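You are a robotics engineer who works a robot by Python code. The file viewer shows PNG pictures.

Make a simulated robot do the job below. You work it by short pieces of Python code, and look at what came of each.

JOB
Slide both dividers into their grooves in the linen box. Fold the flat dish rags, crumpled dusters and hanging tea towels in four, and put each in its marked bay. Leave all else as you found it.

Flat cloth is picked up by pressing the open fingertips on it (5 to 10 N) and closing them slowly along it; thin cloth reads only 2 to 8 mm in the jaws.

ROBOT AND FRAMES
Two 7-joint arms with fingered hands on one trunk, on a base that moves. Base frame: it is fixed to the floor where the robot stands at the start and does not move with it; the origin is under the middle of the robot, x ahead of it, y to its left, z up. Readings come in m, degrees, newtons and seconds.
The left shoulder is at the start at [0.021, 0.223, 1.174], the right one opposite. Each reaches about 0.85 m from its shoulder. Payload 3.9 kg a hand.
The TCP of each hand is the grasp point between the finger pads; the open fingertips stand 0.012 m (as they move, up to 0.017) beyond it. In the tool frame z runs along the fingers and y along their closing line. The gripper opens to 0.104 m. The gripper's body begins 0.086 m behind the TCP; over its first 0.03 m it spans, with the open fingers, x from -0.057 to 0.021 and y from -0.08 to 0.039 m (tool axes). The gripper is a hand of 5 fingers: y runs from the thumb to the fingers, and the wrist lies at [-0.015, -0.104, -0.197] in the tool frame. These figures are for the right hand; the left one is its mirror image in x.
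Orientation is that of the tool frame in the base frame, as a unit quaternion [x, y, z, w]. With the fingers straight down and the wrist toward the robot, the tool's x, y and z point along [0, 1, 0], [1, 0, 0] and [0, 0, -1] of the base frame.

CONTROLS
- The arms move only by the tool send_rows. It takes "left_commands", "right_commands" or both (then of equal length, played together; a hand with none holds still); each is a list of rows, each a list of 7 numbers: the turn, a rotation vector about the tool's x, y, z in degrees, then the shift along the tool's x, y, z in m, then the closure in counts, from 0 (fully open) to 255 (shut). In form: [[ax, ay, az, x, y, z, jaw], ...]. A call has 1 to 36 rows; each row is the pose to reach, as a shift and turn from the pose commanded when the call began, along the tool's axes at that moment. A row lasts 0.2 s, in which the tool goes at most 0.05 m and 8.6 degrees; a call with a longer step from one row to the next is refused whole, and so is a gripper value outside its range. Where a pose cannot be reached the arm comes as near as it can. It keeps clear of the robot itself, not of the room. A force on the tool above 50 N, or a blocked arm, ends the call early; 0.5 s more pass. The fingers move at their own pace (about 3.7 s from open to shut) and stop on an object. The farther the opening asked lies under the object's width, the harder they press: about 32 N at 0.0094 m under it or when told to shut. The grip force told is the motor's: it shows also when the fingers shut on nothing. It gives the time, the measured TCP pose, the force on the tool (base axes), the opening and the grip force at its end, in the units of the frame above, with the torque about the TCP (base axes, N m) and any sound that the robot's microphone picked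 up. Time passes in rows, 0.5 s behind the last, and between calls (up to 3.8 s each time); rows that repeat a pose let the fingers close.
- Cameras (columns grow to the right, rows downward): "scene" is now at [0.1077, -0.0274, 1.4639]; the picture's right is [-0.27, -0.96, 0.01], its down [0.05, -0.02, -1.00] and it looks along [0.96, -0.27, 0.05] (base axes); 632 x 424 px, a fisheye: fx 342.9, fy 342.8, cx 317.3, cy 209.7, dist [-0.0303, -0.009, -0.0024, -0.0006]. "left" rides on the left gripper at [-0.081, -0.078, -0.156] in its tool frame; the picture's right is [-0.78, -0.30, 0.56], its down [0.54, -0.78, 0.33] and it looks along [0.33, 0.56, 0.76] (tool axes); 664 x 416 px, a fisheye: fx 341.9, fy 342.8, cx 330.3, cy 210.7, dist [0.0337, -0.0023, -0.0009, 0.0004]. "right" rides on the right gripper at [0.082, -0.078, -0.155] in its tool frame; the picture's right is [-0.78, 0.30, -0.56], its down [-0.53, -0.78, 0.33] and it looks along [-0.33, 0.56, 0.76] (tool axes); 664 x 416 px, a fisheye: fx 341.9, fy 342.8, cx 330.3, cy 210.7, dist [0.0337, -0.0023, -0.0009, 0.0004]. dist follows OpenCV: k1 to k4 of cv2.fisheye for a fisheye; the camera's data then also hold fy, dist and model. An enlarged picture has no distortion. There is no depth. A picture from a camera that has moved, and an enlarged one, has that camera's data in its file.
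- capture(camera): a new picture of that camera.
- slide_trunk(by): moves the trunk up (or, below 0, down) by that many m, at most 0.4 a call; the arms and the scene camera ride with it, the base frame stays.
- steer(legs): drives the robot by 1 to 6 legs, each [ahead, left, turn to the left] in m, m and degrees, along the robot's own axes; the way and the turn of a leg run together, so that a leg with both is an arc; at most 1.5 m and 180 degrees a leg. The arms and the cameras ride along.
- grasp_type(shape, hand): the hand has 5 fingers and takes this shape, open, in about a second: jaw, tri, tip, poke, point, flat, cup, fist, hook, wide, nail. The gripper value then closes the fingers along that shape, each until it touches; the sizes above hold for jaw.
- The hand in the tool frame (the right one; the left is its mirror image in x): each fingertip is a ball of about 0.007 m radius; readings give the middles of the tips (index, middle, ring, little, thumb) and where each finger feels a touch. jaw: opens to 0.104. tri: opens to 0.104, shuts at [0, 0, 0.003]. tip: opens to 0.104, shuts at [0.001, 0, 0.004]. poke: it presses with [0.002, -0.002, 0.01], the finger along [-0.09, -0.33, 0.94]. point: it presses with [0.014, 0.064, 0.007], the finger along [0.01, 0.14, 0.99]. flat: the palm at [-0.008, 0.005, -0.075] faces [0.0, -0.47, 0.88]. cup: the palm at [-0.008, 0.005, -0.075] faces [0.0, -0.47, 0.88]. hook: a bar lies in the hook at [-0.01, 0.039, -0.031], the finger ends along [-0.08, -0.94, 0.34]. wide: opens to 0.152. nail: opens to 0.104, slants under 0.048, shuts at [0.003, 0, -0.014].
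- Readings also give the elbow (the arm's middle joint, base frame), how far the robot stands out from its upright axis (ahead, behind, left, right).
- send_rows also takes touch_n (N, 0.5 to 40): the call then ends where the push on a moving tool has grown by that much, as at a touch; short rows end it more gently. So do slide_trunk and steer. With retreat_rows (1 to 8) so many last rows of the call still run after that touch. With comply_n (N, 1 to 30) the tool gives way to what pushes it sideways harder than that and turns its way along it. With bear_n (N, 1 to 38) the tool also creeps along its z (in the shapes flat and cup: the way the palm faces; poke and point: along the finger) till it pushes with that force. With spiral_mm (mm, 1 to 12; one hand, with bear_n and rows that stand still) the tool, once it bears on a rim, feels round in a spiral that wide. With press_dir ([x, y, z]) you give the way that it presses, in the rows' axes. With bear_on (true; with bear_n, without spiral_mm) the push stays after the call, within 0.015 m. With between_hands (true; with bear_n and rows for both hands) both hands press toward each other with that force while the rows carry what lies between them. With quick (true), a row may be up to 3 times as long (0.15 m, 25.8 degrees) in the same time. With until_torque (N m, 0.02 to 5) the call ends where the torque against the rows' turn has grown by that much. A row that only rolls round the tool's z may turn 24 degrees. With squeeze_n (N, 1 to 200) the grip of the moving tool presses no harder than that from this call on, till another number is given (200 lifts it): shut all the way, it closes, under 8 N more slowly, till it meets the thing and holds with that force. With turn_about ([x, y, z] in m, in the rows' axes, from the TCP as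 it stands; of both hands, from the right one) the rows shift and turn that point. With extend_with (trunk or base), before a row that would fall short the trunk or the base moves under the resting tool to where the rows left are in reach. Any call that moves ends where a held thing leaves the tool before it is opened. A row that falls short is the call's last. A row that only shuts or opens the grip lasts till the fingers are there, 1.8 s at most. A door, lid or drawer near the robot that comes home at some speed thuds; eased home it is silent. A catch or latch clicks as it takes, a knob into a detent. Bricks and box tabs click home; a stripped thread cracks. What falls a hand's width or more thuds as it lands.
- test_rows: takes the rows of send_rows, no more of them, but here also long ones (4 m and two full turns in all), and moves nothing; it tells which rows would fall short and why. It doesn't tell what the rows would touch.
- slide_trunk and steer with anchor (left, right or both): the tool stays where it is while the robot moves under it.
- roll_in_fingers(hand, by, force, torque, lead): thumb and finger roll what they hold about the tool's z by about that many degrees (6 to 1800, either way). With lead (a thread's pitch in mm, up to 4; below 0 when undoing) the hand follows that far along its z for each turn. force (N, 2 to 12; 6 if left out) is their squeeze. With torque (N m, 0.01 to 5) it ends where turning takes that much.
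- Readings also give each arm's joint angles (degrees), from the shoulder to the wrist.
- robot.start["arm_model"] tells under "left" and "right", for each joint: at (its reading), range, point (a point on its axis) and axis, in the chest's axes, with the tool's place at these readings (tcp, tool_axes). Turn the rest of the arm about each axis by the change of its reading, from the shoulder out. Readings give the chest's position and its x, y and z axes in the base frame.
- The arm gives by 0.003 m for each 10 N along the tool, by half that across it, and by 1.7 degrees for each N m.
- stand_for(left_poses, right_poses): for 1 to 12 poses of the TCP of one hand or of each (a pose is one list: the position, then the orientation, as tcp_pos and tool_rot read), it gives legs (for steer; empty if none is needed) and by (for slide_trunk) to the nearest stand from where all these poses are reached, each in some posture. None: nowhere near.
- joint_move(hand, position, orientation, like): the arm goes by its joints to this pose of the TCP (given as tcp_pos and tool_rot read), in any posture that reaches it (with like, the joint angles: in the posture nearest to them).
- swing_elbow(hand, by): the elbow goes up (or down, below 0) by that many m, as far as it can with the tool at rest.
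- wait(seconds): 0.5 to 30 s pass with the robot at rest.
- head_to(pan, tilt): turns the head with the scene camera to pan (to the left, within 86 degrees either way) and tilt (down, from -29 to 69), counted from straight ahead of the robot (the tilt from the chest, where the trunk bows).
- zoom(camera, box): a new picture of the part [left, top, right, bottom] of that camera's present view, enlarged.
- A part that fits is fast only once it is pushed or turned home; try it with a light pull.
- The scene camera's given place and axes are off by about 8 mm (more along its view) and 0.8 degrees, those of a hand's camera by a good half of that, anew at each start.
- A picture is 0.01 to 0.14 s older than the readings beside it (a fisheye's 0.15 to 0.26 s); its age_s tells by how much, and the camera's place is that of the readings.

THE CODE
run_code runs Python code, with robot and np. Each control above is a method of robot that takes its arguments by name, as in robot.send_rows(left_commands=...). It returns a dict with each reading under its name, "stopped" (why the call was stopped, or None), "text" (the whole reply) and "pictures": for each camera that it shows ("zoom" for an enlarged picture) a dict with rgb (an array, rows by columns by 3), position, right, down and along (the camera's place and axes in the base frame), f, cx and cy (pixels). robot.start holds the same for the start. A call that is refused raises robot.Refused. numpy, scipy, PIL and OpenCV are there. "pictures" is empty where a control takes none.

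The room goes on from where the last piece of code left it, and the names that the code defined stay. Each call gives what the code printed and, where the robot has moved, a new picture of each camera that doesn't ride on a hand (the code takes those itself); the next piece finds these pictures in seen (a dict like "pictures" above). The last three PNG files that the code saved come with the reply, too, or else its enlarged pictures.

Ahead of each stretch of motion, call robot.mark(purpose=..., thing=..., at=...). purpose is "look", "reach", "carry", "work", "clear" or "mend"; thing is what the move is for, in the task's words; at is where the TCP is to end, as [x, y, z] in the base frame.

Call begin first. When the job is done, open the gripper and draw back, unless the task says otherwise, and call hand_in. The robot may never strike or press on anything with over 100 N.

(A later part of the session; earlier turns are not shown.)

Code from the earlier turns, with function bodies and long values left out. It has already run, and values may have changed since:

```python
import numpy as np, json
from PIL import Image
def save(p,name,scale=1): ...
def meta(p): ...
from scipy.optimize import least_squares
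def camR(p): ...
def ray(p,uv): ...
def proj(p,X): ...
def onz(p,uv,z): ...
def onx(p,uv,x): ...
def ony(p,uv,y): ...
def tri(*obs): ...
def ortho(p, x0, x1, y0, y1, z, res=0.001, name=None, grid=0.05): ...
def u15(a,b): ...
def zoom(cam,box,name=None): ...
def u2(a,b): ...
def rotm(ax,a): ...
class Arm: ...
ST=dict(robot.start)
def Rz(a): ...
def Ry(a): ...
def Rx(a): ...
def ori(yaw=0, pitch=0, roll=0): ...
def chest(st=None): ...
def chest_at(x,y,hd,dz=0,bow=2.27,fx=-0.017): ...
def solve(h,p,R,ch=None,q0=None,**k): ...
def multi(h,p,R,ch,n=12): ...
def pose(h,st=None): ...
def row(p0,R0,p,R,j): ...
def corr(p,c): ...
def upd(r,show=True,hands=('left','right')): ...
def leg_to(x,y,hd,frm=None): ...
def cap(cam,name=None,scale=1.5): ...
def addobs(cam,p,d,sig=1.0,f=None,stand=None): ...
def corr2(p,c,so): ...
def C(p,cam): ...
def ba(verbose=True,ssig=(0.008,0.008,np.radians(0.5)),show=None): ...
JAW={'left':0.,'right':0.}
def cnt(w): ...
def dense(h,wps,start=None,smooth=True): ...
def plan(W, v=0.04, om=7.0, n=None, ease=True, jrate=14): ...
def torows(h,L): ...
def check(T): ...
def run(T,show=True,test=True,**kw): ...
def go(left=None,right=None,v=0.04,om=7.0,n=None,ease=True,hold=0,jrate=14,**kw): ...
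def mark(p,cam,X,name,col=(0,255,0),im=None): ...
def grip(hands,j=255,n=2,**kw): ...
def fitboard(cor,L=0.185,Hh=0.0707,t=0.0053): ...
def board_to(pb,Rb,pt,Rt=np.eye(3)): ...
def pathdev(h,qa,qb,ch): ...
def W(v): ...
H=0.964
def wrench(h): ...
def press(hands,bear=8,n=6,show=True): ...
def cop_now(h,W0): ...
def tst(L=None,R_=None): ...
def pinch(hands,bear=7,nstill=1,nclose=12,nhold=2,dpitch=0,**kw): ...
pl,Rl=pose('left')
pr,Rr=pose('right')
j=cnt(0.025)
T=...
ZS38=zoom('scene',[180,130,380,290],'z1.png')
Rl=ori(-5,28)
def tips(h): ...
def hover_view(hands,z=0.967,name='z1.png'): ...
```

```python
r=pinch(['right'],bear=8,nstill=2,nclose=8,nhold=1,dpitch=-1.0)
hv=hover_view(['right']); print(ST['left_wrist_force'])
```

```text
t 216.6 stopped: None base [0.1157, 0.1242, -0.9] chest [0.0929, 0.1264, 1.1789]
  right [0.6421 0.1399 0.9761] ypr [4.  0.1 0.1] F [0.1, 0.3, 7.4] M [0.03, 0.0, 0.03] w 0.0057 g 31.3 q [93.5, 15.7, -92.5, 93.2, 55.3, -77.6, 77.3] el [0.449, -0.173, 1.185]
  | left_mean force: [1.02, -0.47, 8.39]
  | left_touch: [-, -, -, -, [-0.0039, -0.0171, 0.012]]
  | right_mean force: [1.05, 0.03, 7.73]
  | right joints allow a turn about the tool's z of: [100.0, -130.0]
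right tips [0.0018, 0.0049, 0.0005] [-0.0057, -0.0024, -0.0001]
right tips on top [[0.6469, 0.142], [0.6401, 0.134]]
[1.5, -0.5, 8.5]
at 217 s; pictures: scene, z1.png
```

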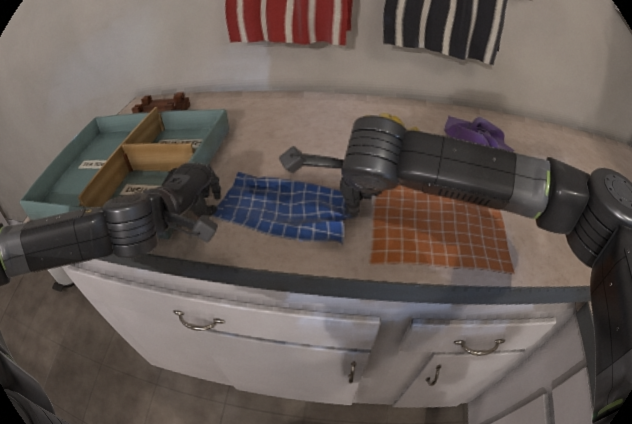

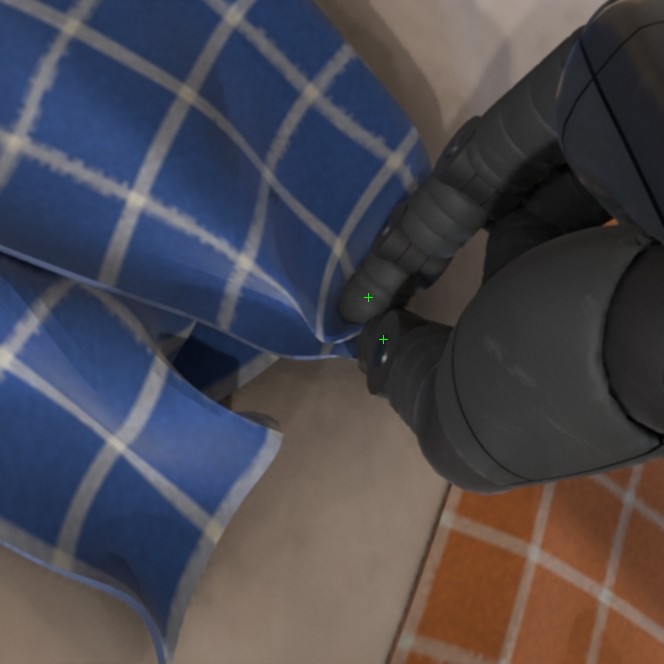

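```python
pl,Rl=pose('left'); pl=pl+[0,0,0.0012]
r=go(left=[(pl,Rl),(pl+[-0.02,0,0],Rl),(pl+[-0.045,0,0],Rl)],right=[([0.645,0.143,1.04],ori(4,0)),([0.68,0.148,1.09],ori(4,-3)),([0.755,0.152,1.065],ori(4,-6))],v=0.022)
ZS39=zoom('scene',[170,100,400,300],'z1.png'); L39=cap('left','l.png'); R39=cap('right','r.png')
```

```text
t 219.6 stopped: None base [0.1157, 0.1242, -0.9] chest [0.0945, 0.127, 1.1788]
  left [0.5885 0.3908 0.9849] ypr [-5.  28.4 -0.1] F [2.2, 0.1, 5.9] M [0.02, 0.02, 0.02] w 0.012 g 0.0 q [89.5, 77.7, -102.8, 133.8, 11.8, -52.2, 84.3] el [0.23, 0.662, 1.169]
  right [0.7561 0.1511 1.0593] ypr [ 4.1 -6.3  0.1] F [0.1, -0.1, -0.2] M [0.02, 0.01, 0.02] w 0.0039 g 32.1 q [99.0, -1.5, -83.6, 45.6, 69.9, -76.3, 43.3] el [0.454, -0.075, 1.219]
  | left_touch: [-, -, -, -, [-0.0041, -0.0169, 0.0122]]
  | left joints allow a turn about the tool's z of: [30.0, -100.0]
  | right joints allow a turn about the tool's z of: [30.0, -50.0]
at 220 s; pictures: scene, z1.png, l.png, r.png
```

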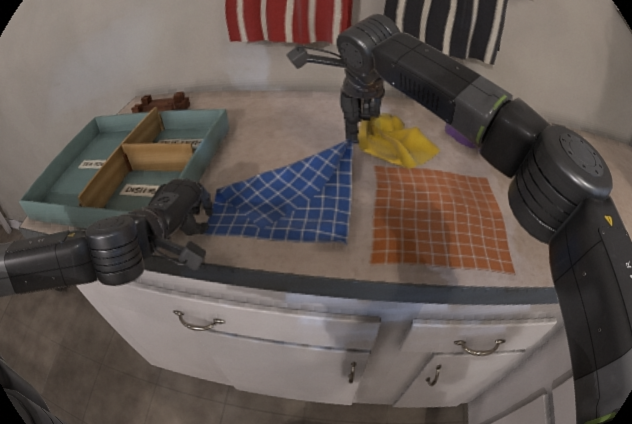

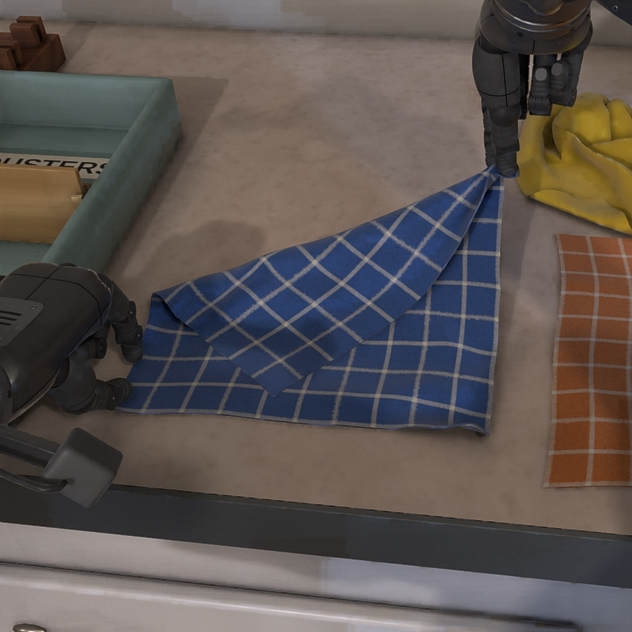

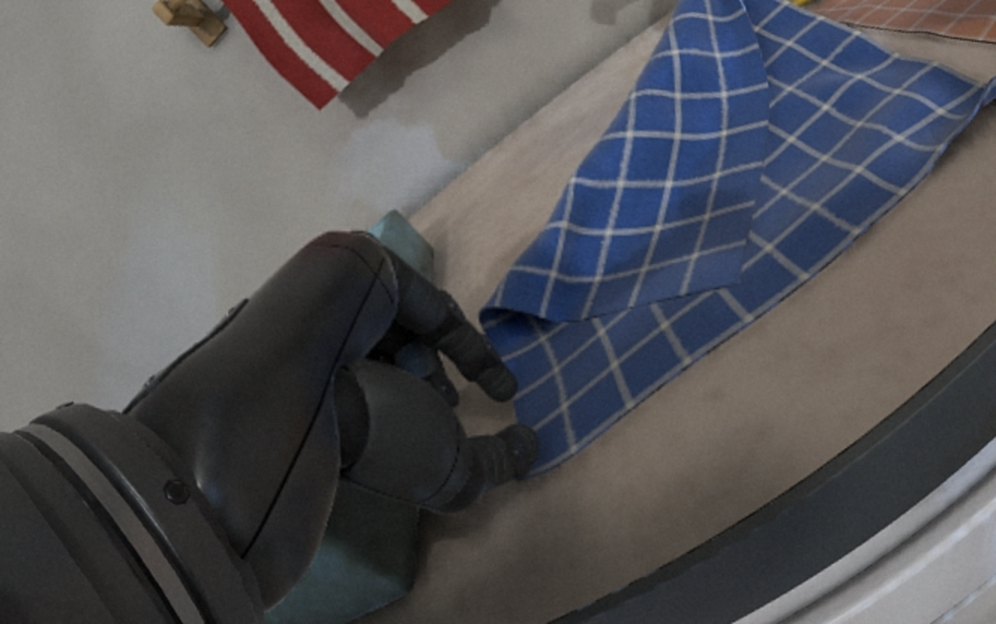

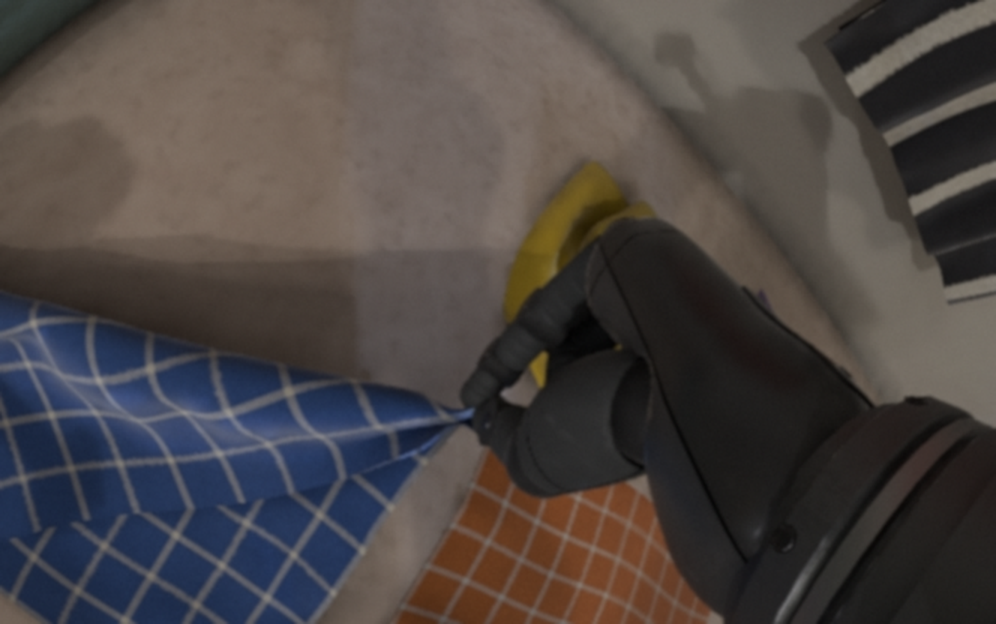

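```python
r=go(right=[([0.715,0.18,1.15],ori(4,-3)),([0.645,0.225,1.22],ori(4,0))],v=0.03)
S40=cap('scene','s.png',2); L40=cap('left','l.png'); R40=cap('right','r.png')
```

```text
t 222.4 stopped: None base [0.1157, 0.1242, -0.9] chest [0.0937, 0.1271, 1.1793]
  right [0.6447 0.225  1.2196] ypr [ 4.1 -0.2 -0.1] F [0.2, -0.2, -0.4] M [0.02, 0.02, 0.01] w 0.0039 g 32.6 q [120.4, -3.7, -86.4, 61.2, 82.0, -86.9, 60.5] el [0.416, -0.062, 1.334]
  | left_touch: [-, -, -, -, [-0.0024, -0.017, 0.0111]]
  | right joints allow a turn about the tool's z of: [30.0, -90.0]
at 224 s; pictures: scene, s.png, l.png, r.png
```

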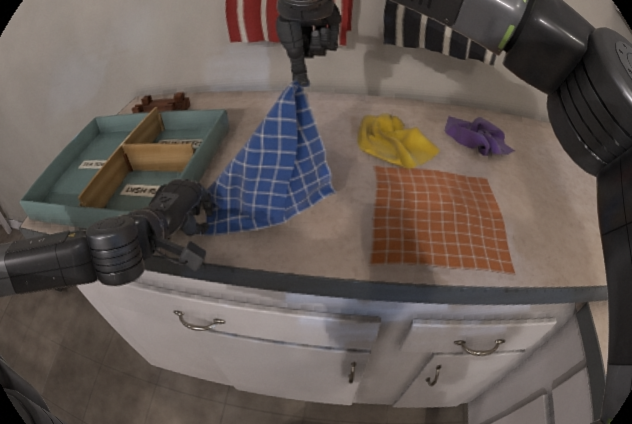

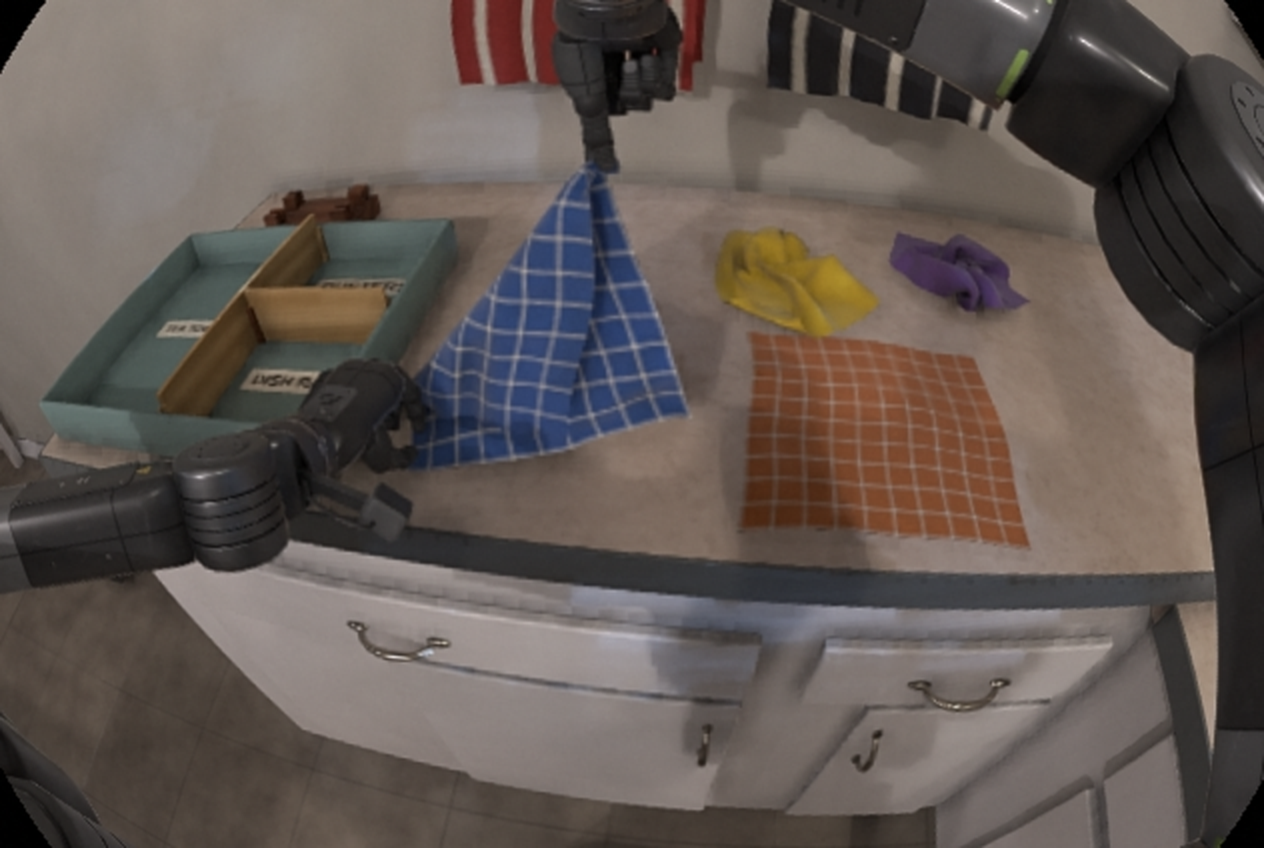

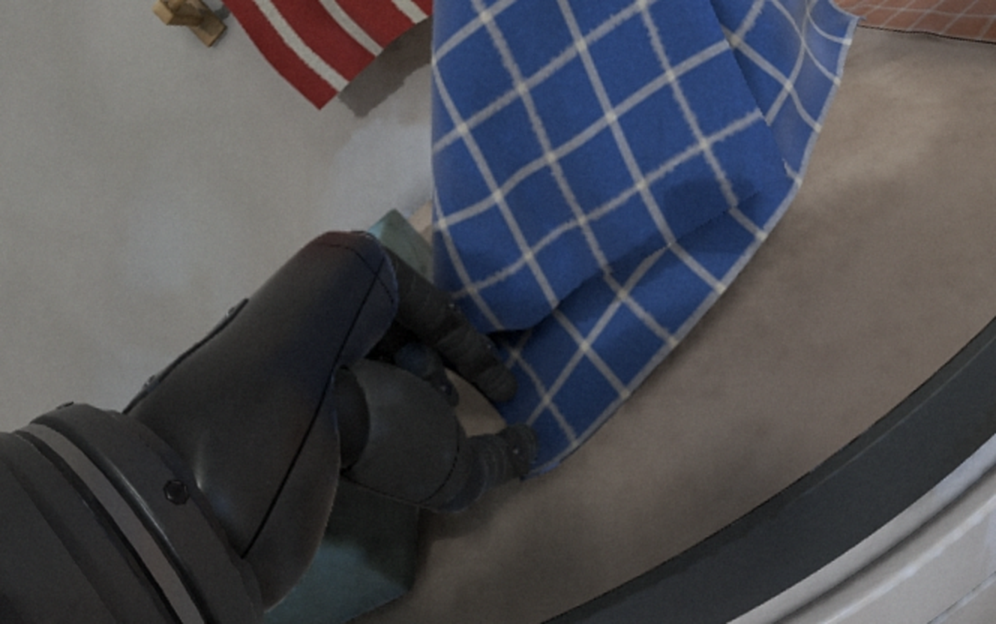

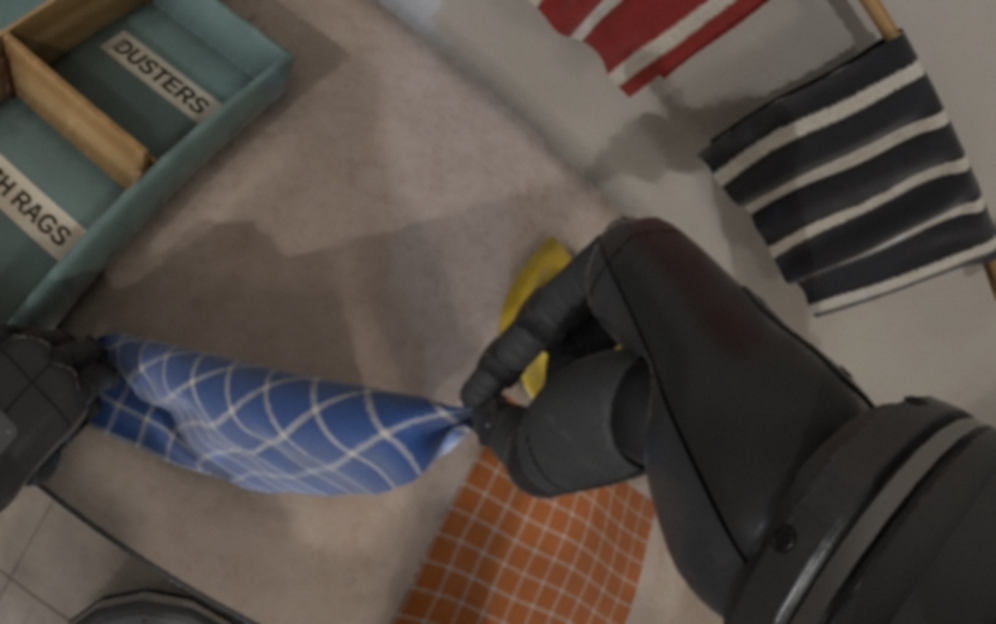

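```python
robot.mark(purpose="mend", thing="blue dish rag", at=[0.60,0.33,1.12])
pl,Rl=pose('left')
r=go(left=[(pl+[-0.01,0.003,0.035],ori(-5,20),cnt(0.015)),([0.565,0.39,1.09],ori(-3,8,-30),cnt(0.03)),([0.59,0.36,1.13],ori(0,0,-65),cnt(0.045))],
     right=[([0.643,0.22,1.225],ori(4,0)),([0.63,0.18,1.29],ori(4,0)),([0.62,0.15,1.34],ori(4,0))],v=0.035)
S41=cap('scene','s.png',2); L41=cap('left','l.png'); R41=cap('right','r.png')
```

```text
t 226.9 stopped: None base [0.1157, 0.1242, -0.9] chest [0.0941, 0.1274, 1.1794]
  left [0.5911 0.3597 1.1268] ypr [  0.4  -0.  -64.8] F [0.1, -0.1, 0.4] M [0.06, 0.03, -0.02] w 0.0428 g 0.1 q [98.2, 81.6, -93.0, 109.1, 133.7, -30.8, 29.0] el [0.209, 0.667, 1.185]
  right [0.62   0.1505 1.3399] ypr [ 4.2  0.2 -0.2] F [0.1, -0.3, -0.5] M [0.02, 0.0, 0.02] w 0.0039 g 32.2 q [130.5, 3.3, -80.4, 57.1, 87.6, -96.4, 49.8] el [0.384, -0.102, 1.385]
  | left joints allow a turn about the tool's z of: [0.0, -160.0]
  | right joints allow a turn about the tool's z of: [40.0, -80.0]
at 228 s; pictures: scene, s.png, l.png, r.png
```

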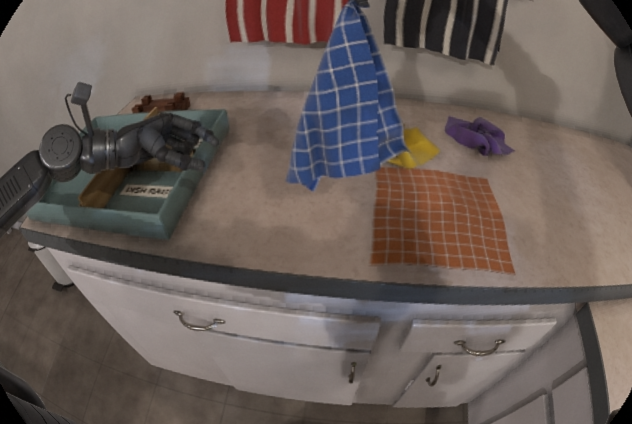

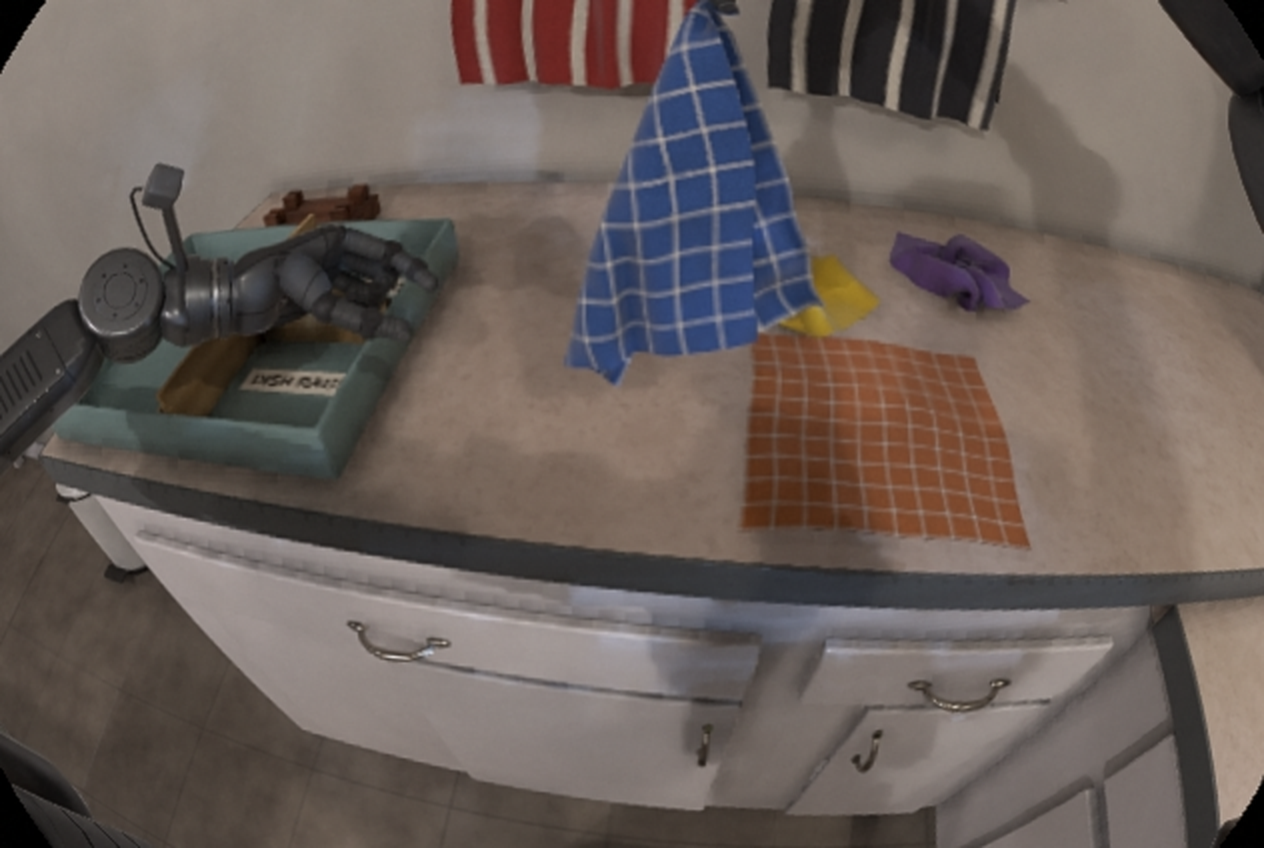

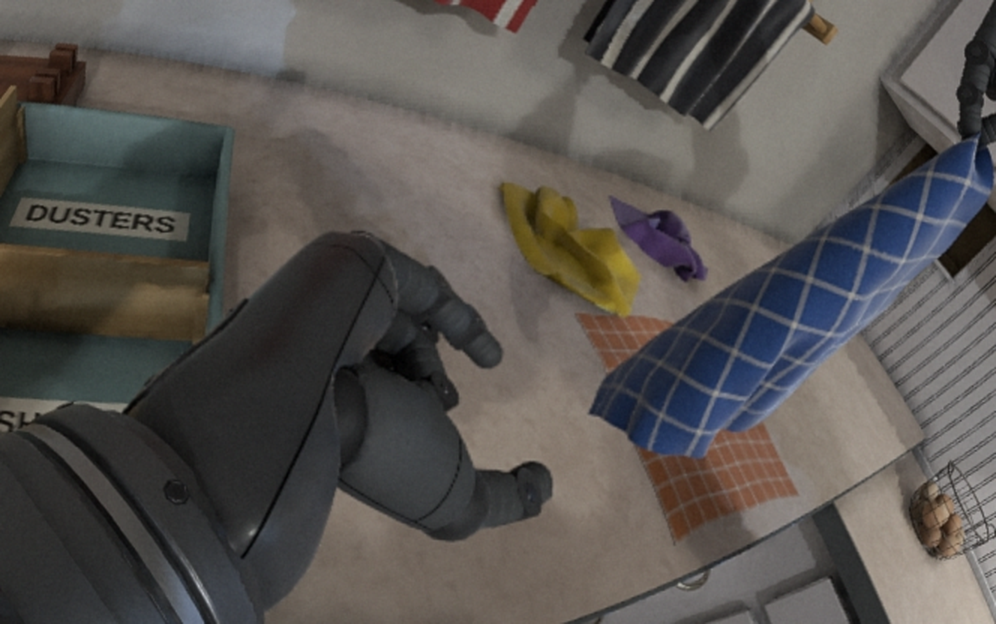

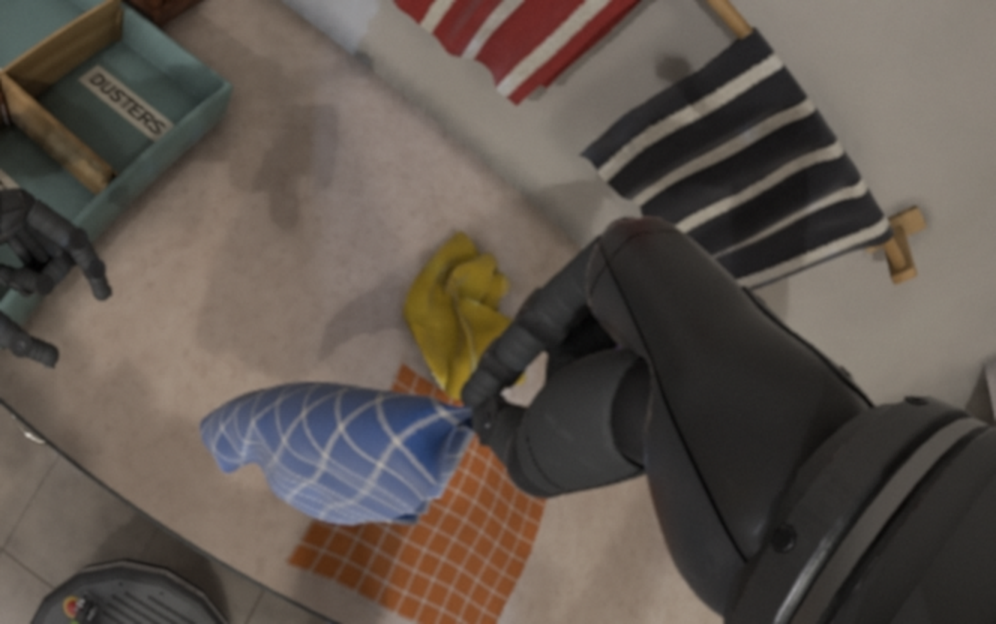

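```python
a=zoom('left',[380,150,620,330],'z1.png'); b=zoom('scene',[275,70,425,210],'z2.png'); c=zoom('right',[120,220,340,370],'z3.png')
```

```text
at 231 s; pictures: z1.png, z2.png, z3.png
```

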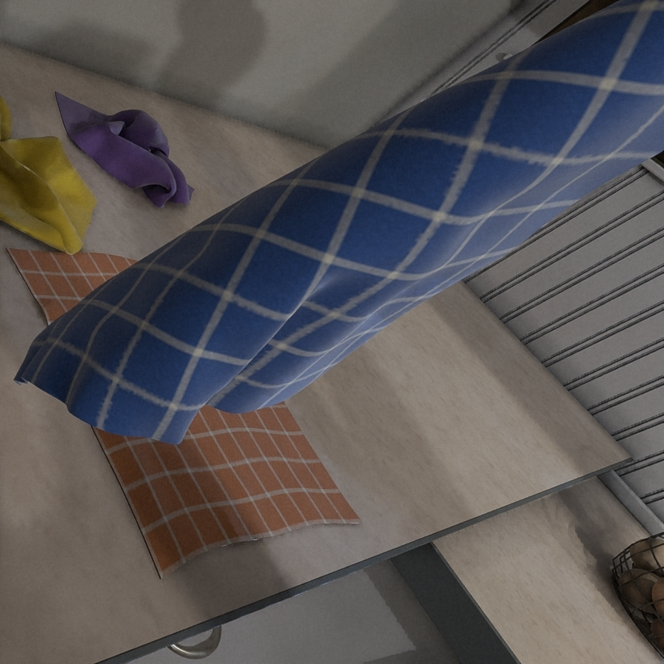

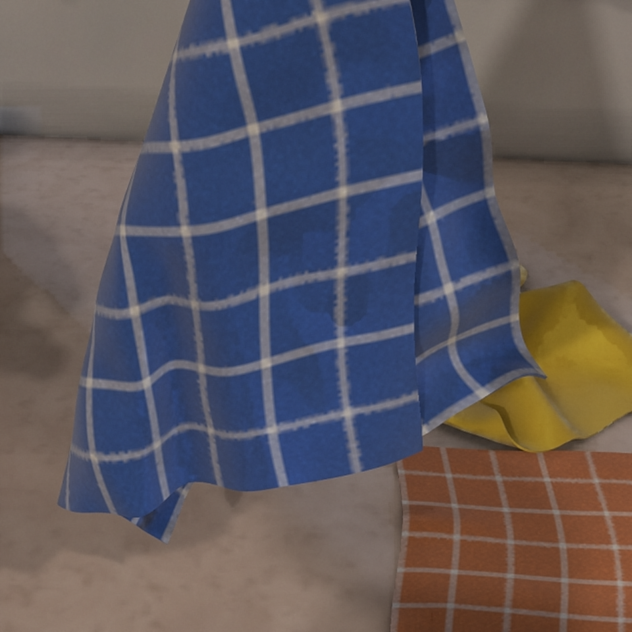

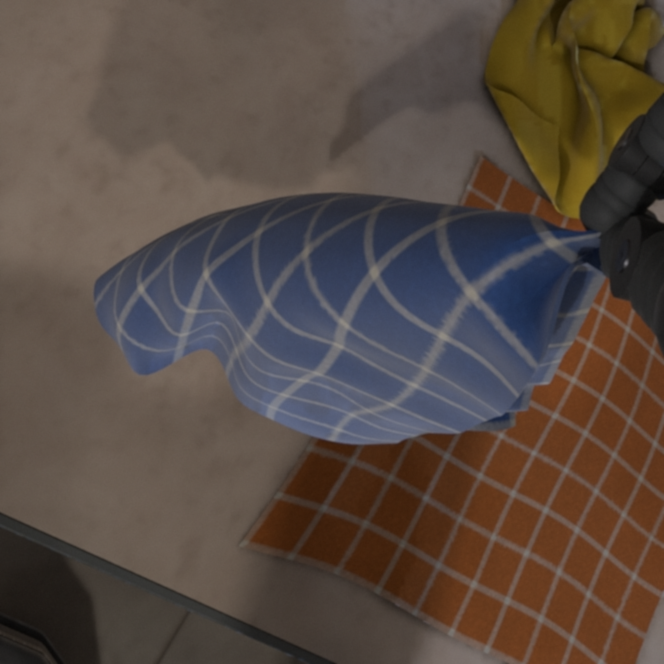

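```python
def at_dist(p,uv,P,L):
    o,d=ray(p,uv); bq=d@(o-P); cq=(o-P)@(o-P)-L*L; D=bq*bq-cq
    return [o+d*(-bq+s*np.sqrt(max(D,0))) for s in(-1,1)]
pr,Rr=pose('right'); sb=C(b,'scene')
print('flap',at_dist(sb,(424,449),pr,0.25),tri((sb,(424,449)),(C(a,'left'),(286,402))),tri((sb,(424,449)),(C(a,'left'),(245,413))))
print('back',at_dist(sb,(546,376),pr,0.235),tri((sb,(546,376)),(C(c,'right'),(512,428))))
print('bottom',tri((sb,(166,543)),(C(a,'left'),(15,381))),'fold end',tri((sb,(57,506)),(C(a,'left'),(70,408))))
for P in ([0.55,0.05,1.34],[0.5,0.0,1.34],[0.55,-0.1,1.34],[0.48,0.1,1.34]):
    for yw in (-130,-100,110,140):
        print(P,yw,tst(None,[(P,ori(yw/2)),(P,ori(yw))])[:110])
```

```text
flap [array([0.3807, 0.125 , 1.2723]), array([0.6221, 0.101 , 1.0949])] (array([0.5902, 0.1065, 1.1053]), [0.0109, 0.0109]) (array([0.5989, 0.1079, 1.0902]), [0.0184, 0.0184])
back [array([0.3985, 0.1053, 1.2756]), array([0.6332, 0.0598, 1.1235])] (array([0.6146, 0.0649, 1.1348]), [0.0017, 0.0017])
bottom (array([0.6472, 0.205 , 1.0148]), [0.0006, 0.0006]) fold end (array([0.6   , 0.2405, 1.0727]), [0.0008, 0.0008])
[0.55, 0.05, 1.34] -130 right hand would fall short: row 2 (row 2: joint 3, 6 at its end (1 is at the shoulder); short by 0.002 m and 
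[0.55, 0.05, 1.34] -100 right hand would fall short: row 2 (row 2: joint 3, 6 at its end (1 is at the shoulder); short by 0.001 m and 
[0.55, 0.05, 1.34] 110 every row is in reach
[0.55, 0.05, 1.34] 140 right hand would fall short: row 2 (row 2: joint 5, 6 at its end (1 is at the shoulder); short by 0.001 m and 
[0.5, 0.0, 1.34] -130 right hand would fall short: row 2 (row 2: joint 3, 6 at its end (1 is at the shoulder); short by 0.001 m and 
[0.5, 0.0, 1.34] -100 right hand would fall short: row 2 (row 2: joint 3, 6 at its end (1 is at the shoulder); short by 0.001 m and 
[0.5, 0.0, 1.34] 110 every row is in reach
[0.5, 0.0, 1.34] 140 right hand would fall short: row 2 (row 2: joint 5, 6 at its end (1 is at the shoulder); short by 0.001 m and 
[0.55, -0.1, 1.34] -130 right hand would fall short: row 2 (row 2: joint 3, 6 at its end (1 is at the shoulder); short by 0.003 m and 
[0.55, -0.1, 1.34] -100 right hand would fall short: row 2 (row 2: joint 3, 6 at its end (1 is at the shoulder); short by 0.001 m and 
[0.55, -0.1, 1.34] 110 every row is in reach
[0.55, -0.1, 1.34] 140 right hand would fall short: row 2 (row 2: joint 5, 6 at its end (1 is at the shoulder); short by 0.001 m and 
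[0.48, 0.1, 1.34] -130 right hand would fall short: row 2 (row 2: the arm would meet the robot's body; short by 0.0 m and 49.0 degree
[0.48, 0.1, 1.34] -100 right hand would fall short: row 2 (row 2: the arm would meet the robot's body; short by 0.0 m and 19.0 degree
[0.48, 0.1, 1.34] 110 every row is in reach
[0.48, 0.1, 1.34] 140 every row is in reach
at 231 s; pictures: scene
```

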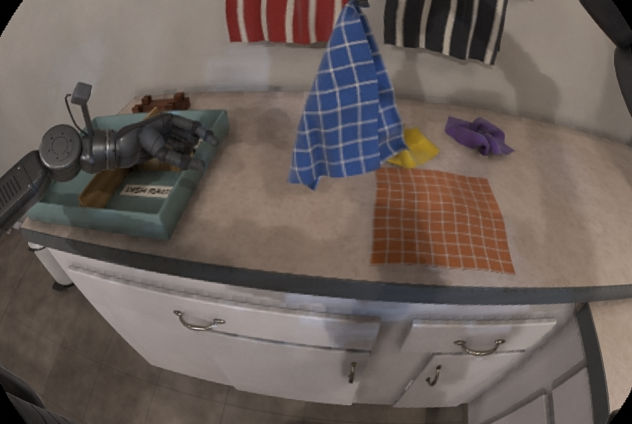

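```python
robot.mark(purpose="mend", thing="blue dish rag", at=[0.55,0.17,1.135])
T=plan({'right':[([0.53,0.11,1.345],ori(70)),([0.48,0.10,1.345],ori(140))],'left':[([0.60,0.33,1.135],ori(-20,0,-65)),([0.60,0.28,1.14],ori(-38,0,-65),cnt(0.045))]},om=7.5); print(check(T))
r=run(T)
S42=cap('scene','s.png',2); L42=cap('left','l.png'); R42=cap('right','r.png')
```

```text
every row is in reach
left fingertips at the last pose, as now bent (base frame): [[0.62, 0.259, 1.138], [0.625, 0.319, 1.151], [0.631, 0.332, 1.14], [0.637, 0.341, 1.133], [0.574, 0.296, 1.138]]
right fingertips at the last pose, as now bent (base frame): [[0.476, 0.101, 1.343], [0.487, 0.104, 1.404], [0.498, 0.116, 1.41], [0.508, 0.124, 1.415], [0.485, 0.104, 1.345]]
t 235.6 stopped: None base [0.1157, 0.1242, -0.9] chest [0.0949, 0.1267, 1.1786]
  right [0.4802 0.1004 1.3447] ypr [139.5   0.3   0.1] F [0.0, -0.1, -0.5] M [0.05, 0.03, -0.04] w 0.0036 g 31.8 q [128.7, 9.4, -82.3, 50.3, 154.5, -115.4, -69.5] el [0.389, -0.136, 1.375]
  left [0.5997 0.2798 1.1396] ypr [-37.9  -0.1 -65.4] F [0.3, 0.1, 0.0] M [0.0, 0.02, -0.08] w 0.0429 g 0.1 q [84.5, 53.2, -72.0, 78.4, 147.3, -69.5, 4.7] el [0.351, 0.595, 1.156]
  | left joints allow a turn about the tool's z of: [80.0, -110.0]
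  | right joints allow a turn about the tool's z of: [210.0, 0.0]
at 237 s; pictures: scene, s.png, l.png, r.png
```

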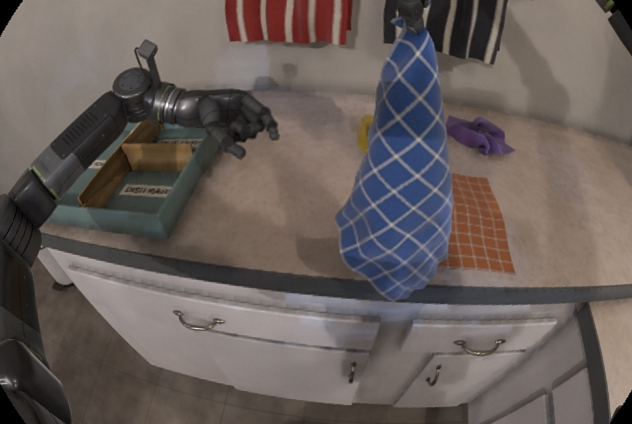

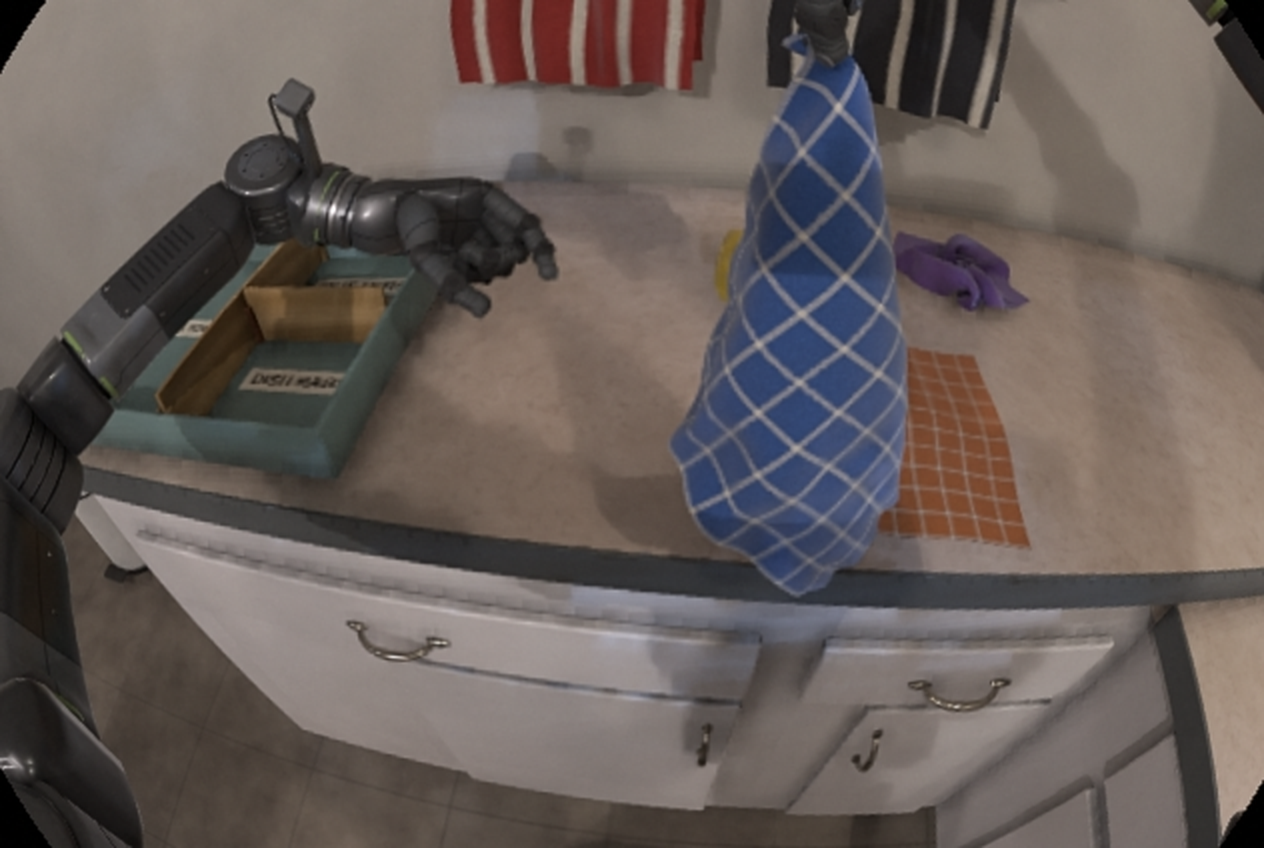

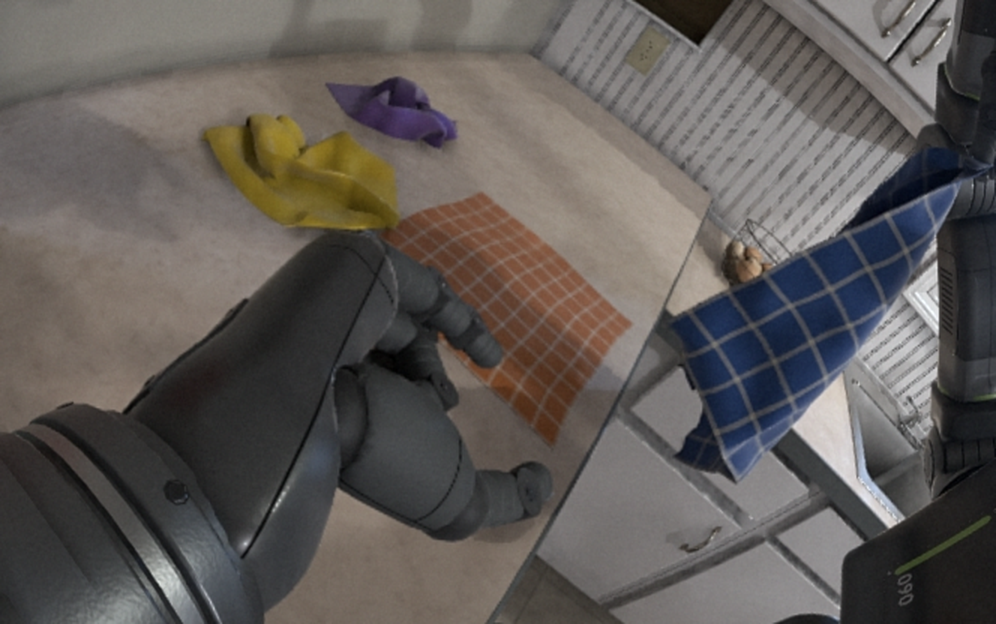

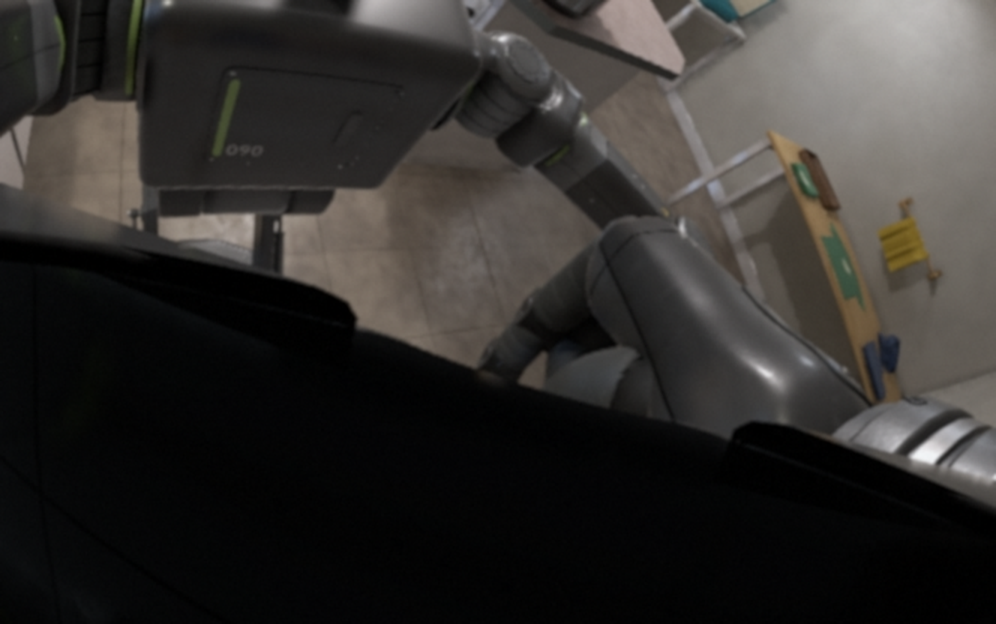

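```python
a=zoom('left',[420,150,590,330],'z1.png'); pr2,Rr2=pose('right')
old=np.array([0.6146,0.0649,1.1348]); L_=np.linalg.norm(old-pr); pred=pr2+Rr2@Rr.T@(old-pr)
print(L_,pred,at_dist(C(L42,'left'),u15(670,322),pr2,L_),proj(C(L42,'left'),pred)*1.5)
o,d=ray(C(L42,'left'),u15(670,322)); print(o,d,o+d*((pred-o)@d), proj(C(S42,'scene'),o+d*((pred-o)@d))*2)
print('bulge',tri((C(L42,'left'),u15(737,482)),(C(S42,'scene'),u2(672,442))))
b=zoom('scene',[320,110,440,260],'z2.png')
```

```text
0.22231178556252934 [0.5432 0.1571 1.1392] [array([0.5718, 0.2337, 1.1922]), array([0.551 , 0.1166, 1.1346])] [[671.3608 355.2514]]
[0.6049 0.4192 1.2835] [-0.1579 -0.886  -0.436 ] [0.5568 0.149  1.1505] [[696.5089 319.644 ]]
bulge (array([0.4655, 0.1652, 1.1218]), [0.0126, 0.0126])
at 238 s; pictures: z1.png, z2.png
```

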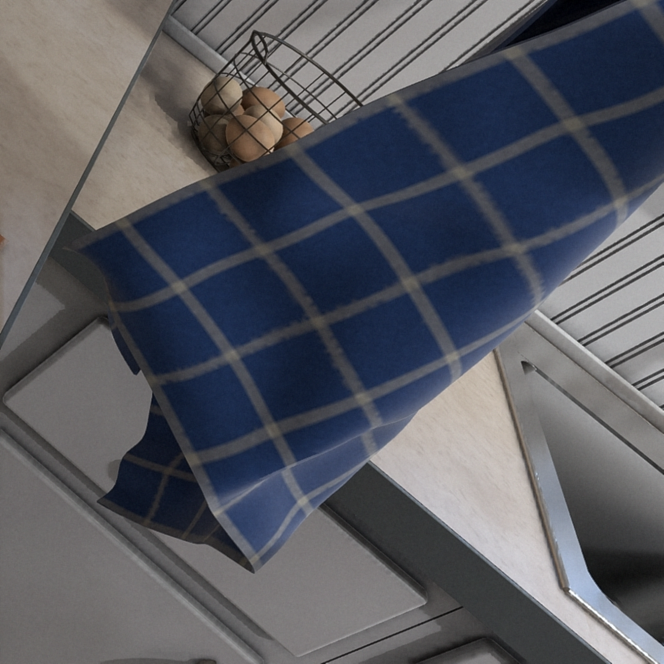

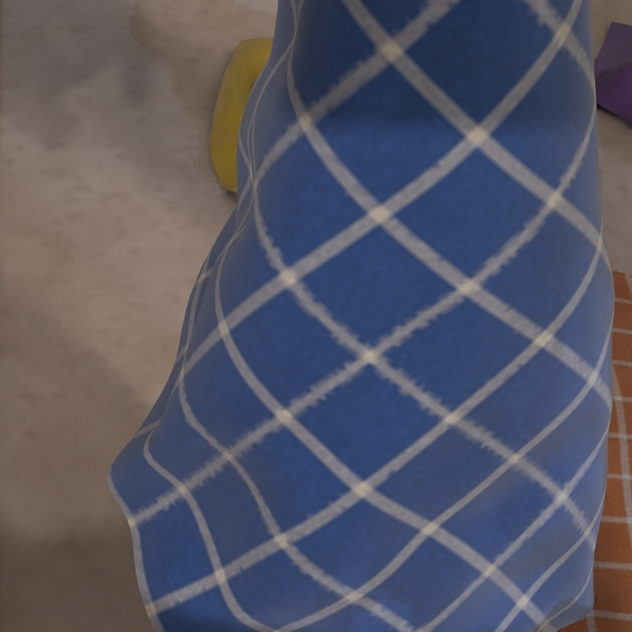

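```python
G={(0,0):(75,247),(1,0):(122,224),(2,0):(208,184),(3,0):(293,143),(0,1):(118,308),(1,1):(178,287),(2,1):(262,250),(3,1):(355,208),(0,2):(155,380),(1,2):(232,357),(2,2):(320,320),(3,2):(412,284),(0,3):(195,460),(1,3):(272,430),(2,3):(368,397),(4,0):(392,96),(4,1):(460,172),(5,0):(510,50),(5,1):(573,123)}
ca=C(a,'left'); keys=list(G); rays=np.array([ray(ca,G[k])[1] for k in keys]); o=ray(ca,(0,0))[0]
def res(t):
    P={k:o+rays[i]*t[i] for i,k in enumerate(keys)}; r=[]
    for (i,j) in keys:
        for d,Lg in (((1,0),.026),((0,1),.026),((1,1),.0368),((1,-1),.0368)):
            k=(i+d[0],j+d[1])
            if k in P: r.append((np.linalg.norm(P[k]-P[(i,j)])-Lg)*1000)
        for d in((1,0),(0,1)):
            k1=(i+d[0],j+d[1]);k2=(i-d[0],j-d[1])
            if k1 in P and k2 in P: r.append(np.linalg.norm(P[k1]+P[k2]-2*P[(i,j)])*150)
    r.append((np.linalg.norm(P[(5,0)]-pr2)-0.097)*200)
    return np.array(r)
for t0 in (0.28,0.31,0.34):
    s=least_squares(res,np.full(len(keys),t0)-np.array([0.008*k[0]+0.003*k[1] for k in keys])); P={k:o+rays[i]*s.x[i] for i,k in enumerate(keys)}
    n=np.cross(P[(2,0)]-P[(1,1)],P[(2,2)]-P[(1,1)]); print(round(s.cost,1),P[(0,0)],P[(1,0)],P[(0,1)],P[(1,1)],P[(0,3)],n/np.linalg.norm(n))
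```

```text
26.6 [0.5505 0.1243 1.1343] [0.5486 0.1372 1.157 ] [0.5268 0.1275 1.129 ] [0.5228 0.1367 1.1528] [0.4794 0.1472 1.116 ] [ 0.0129 -0.9993  0.0352]
26.6 [0.5505 0.1243 1.1343] [0.5486 0.1372 1.157 ] [0.5268 0.1275 1.129 ] [0.5228 0.1367 1.1528] [0.4794 0.1472 1.116 ] [ 0.0129 -0.9993  0.0352]
26.6 [0.5505 0.1243 1.1343] [0.5486 0.1372 1.157 ] [0.5268 0.1275 1.129 ] [0.5228 0.1367 1.1528] [0.4794 0.1472 1.116 ] [ 0.0129 -0.9993  0.0352]
at 238 s; pictures: none, as the robot has not moved
```

```python
for yw,ro in ((-80,-35),(-75,-50),(-70,-60),(-80,-55)):
    print(yw,ro,tst([([0.60,0.2,1.15],ori((yw-38)/2,0,(ro-65)/2)),([0.585,0.14,1.15],ori(yw,0,ro)),([0.537,0.131,1.143],ori(yw,0,ro))])[:200])
    print(solve('left',[0.585,0.14,1.15],ori(yw,0,ro)))
```

```text
-80 -35 every row is in reach
(array([ 92.0101,  16.3941, -61.1351,  56.903 , 121.7293, -97.9357, -15.9323]), np.float64(1.5951911919960051e-16), np.float64(1.8865934779361328e-14), array([0.4581, 0.4205, 1.1862]))
-75 -50 every row is in reach
(array([  86.8267,   14.3886,  -54.4729,   50.9581,  123.8183, -101.3133,   -7.4593]), np.float64(1.5647167289328357e-16), np.float64(2.0167757114158113e-14), array([0.4598, 0.4104, 1.1591]))
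-70 -60 every row is in reach
(array([  81.4932,   14.7245,  -47.9897,   51.8443,  123.9824, -100.3961,    0.8248]), np.float64(7.227783183072371e-17), np.float64(2.0176612917939432e-14), array([0.4564, 0.4136, 1.1312]))
-80 -55 every row is in reach
(array([  88.1023,    9.1106,  -54.3856,   39.7217,  125.8299, -108.7651,  -11.5135]), np.float64(2.0891717824218222e-16), np.float64(1.0374347411255424e-14), array([0.4643, 0.3805, 1.166 ]))
at 238 s; pictures: scene
```

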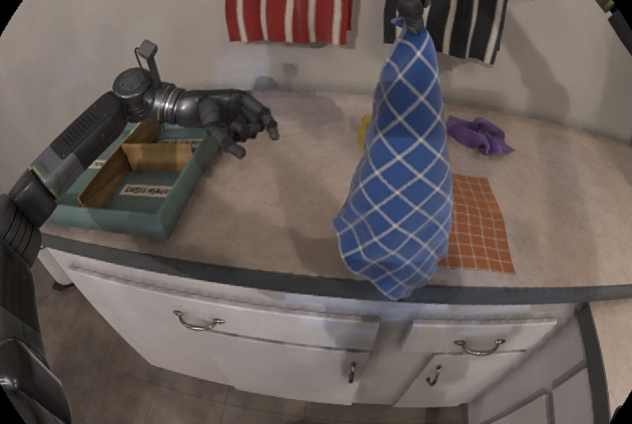

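```python
Rg=ori(-72,0,-58)
r=go(left=[([0.598,0.19,1.15],ori(-60,0,-60)),([0.575,0.137,1.152],Rg,cnt(0.04))],v=0.03)
a=zoom('left',[280,180,480,380],'z1.png'); mark(a,'left',[[0.5505,0.1243,1.134],[0.537,0.131,1.143],[0.5486,0.1372,1.157]],'z1.png');
```

```text
t 239.8 stopped: None base [0.1157, 0.1242, -0.9] chest [0.0956, 0.1255, 1.1783]
  left [0.5744 0.1367 1.1519] ypr [-72.   -0.2 -58. ] F [0.5, 0.2, 0.0] M [0.01, 0.03, -0.07] w 0.0396 g 0.0 q [89.8, 20.1, -69.2, 55.4, 141.2, -93.2, -5.4] el [0.452, 0.437, 1.172]
  | left joints allow a turn about the tool's z of: [40.0, -100.0]
at 240 s; pictures: scene, z1.png
```

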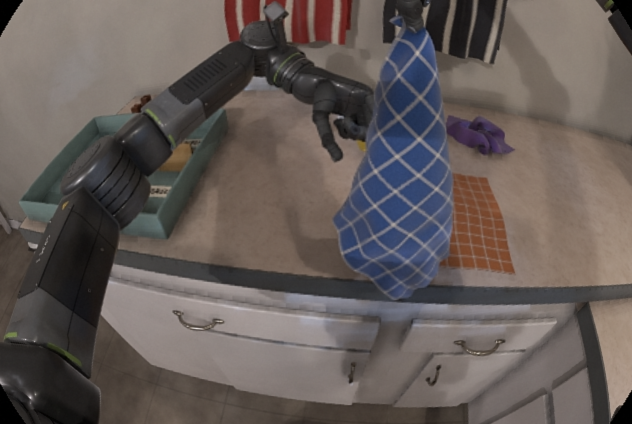

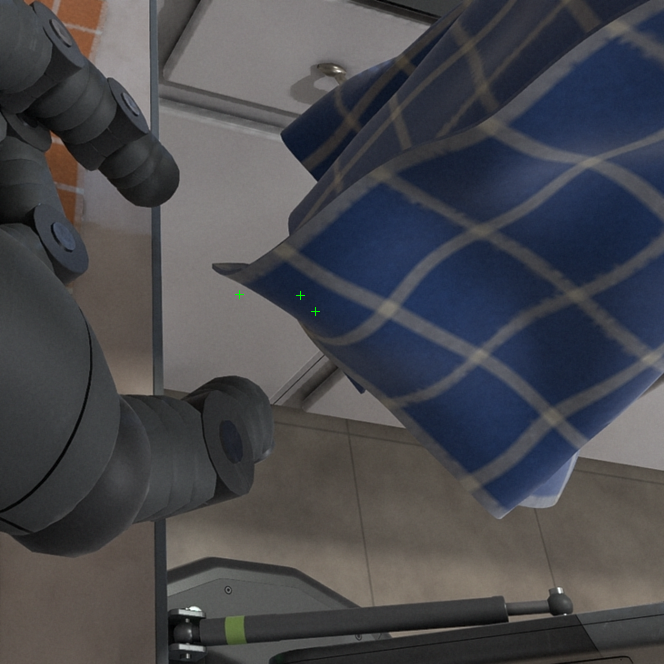

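```python
c2=C(a,'left'); Q={}
for k,uv in {(0,0):(213,266),(1,0):(283,250),(1,1):(388,310),(0,1):(305,332),(2,0):(381,175)}.items():
    Q[k],e=tri((c2,uv),(ca,G[k])); print(k,Q[k],e)
tg=0.3*Q[(0,0)]+0.15*Q[(1,0)]+0.15*Q[(0,1)]+0.4*Q[(1,1)]; print(tg)
```

```text
(0, 0) [0.5506 0.1124 1.127 ] [0.0026, 0.0026]
(1, 0) [0.546  0.1211 1.1493] [0.0008, 0.0008]
(1, 1) [0.5219 0.1312 1.1497] [0.0009, 0.0009]
(0, 1) [0.528  0.1255 1.1267] [0.0022, 0.0022]
(2, 0) [0.537  0.1177 1.1762] [0.0006, 0.0006]
[0.535  0.1232 1.1394]
at 240 s; pictures: none, as the robot has not moved
```

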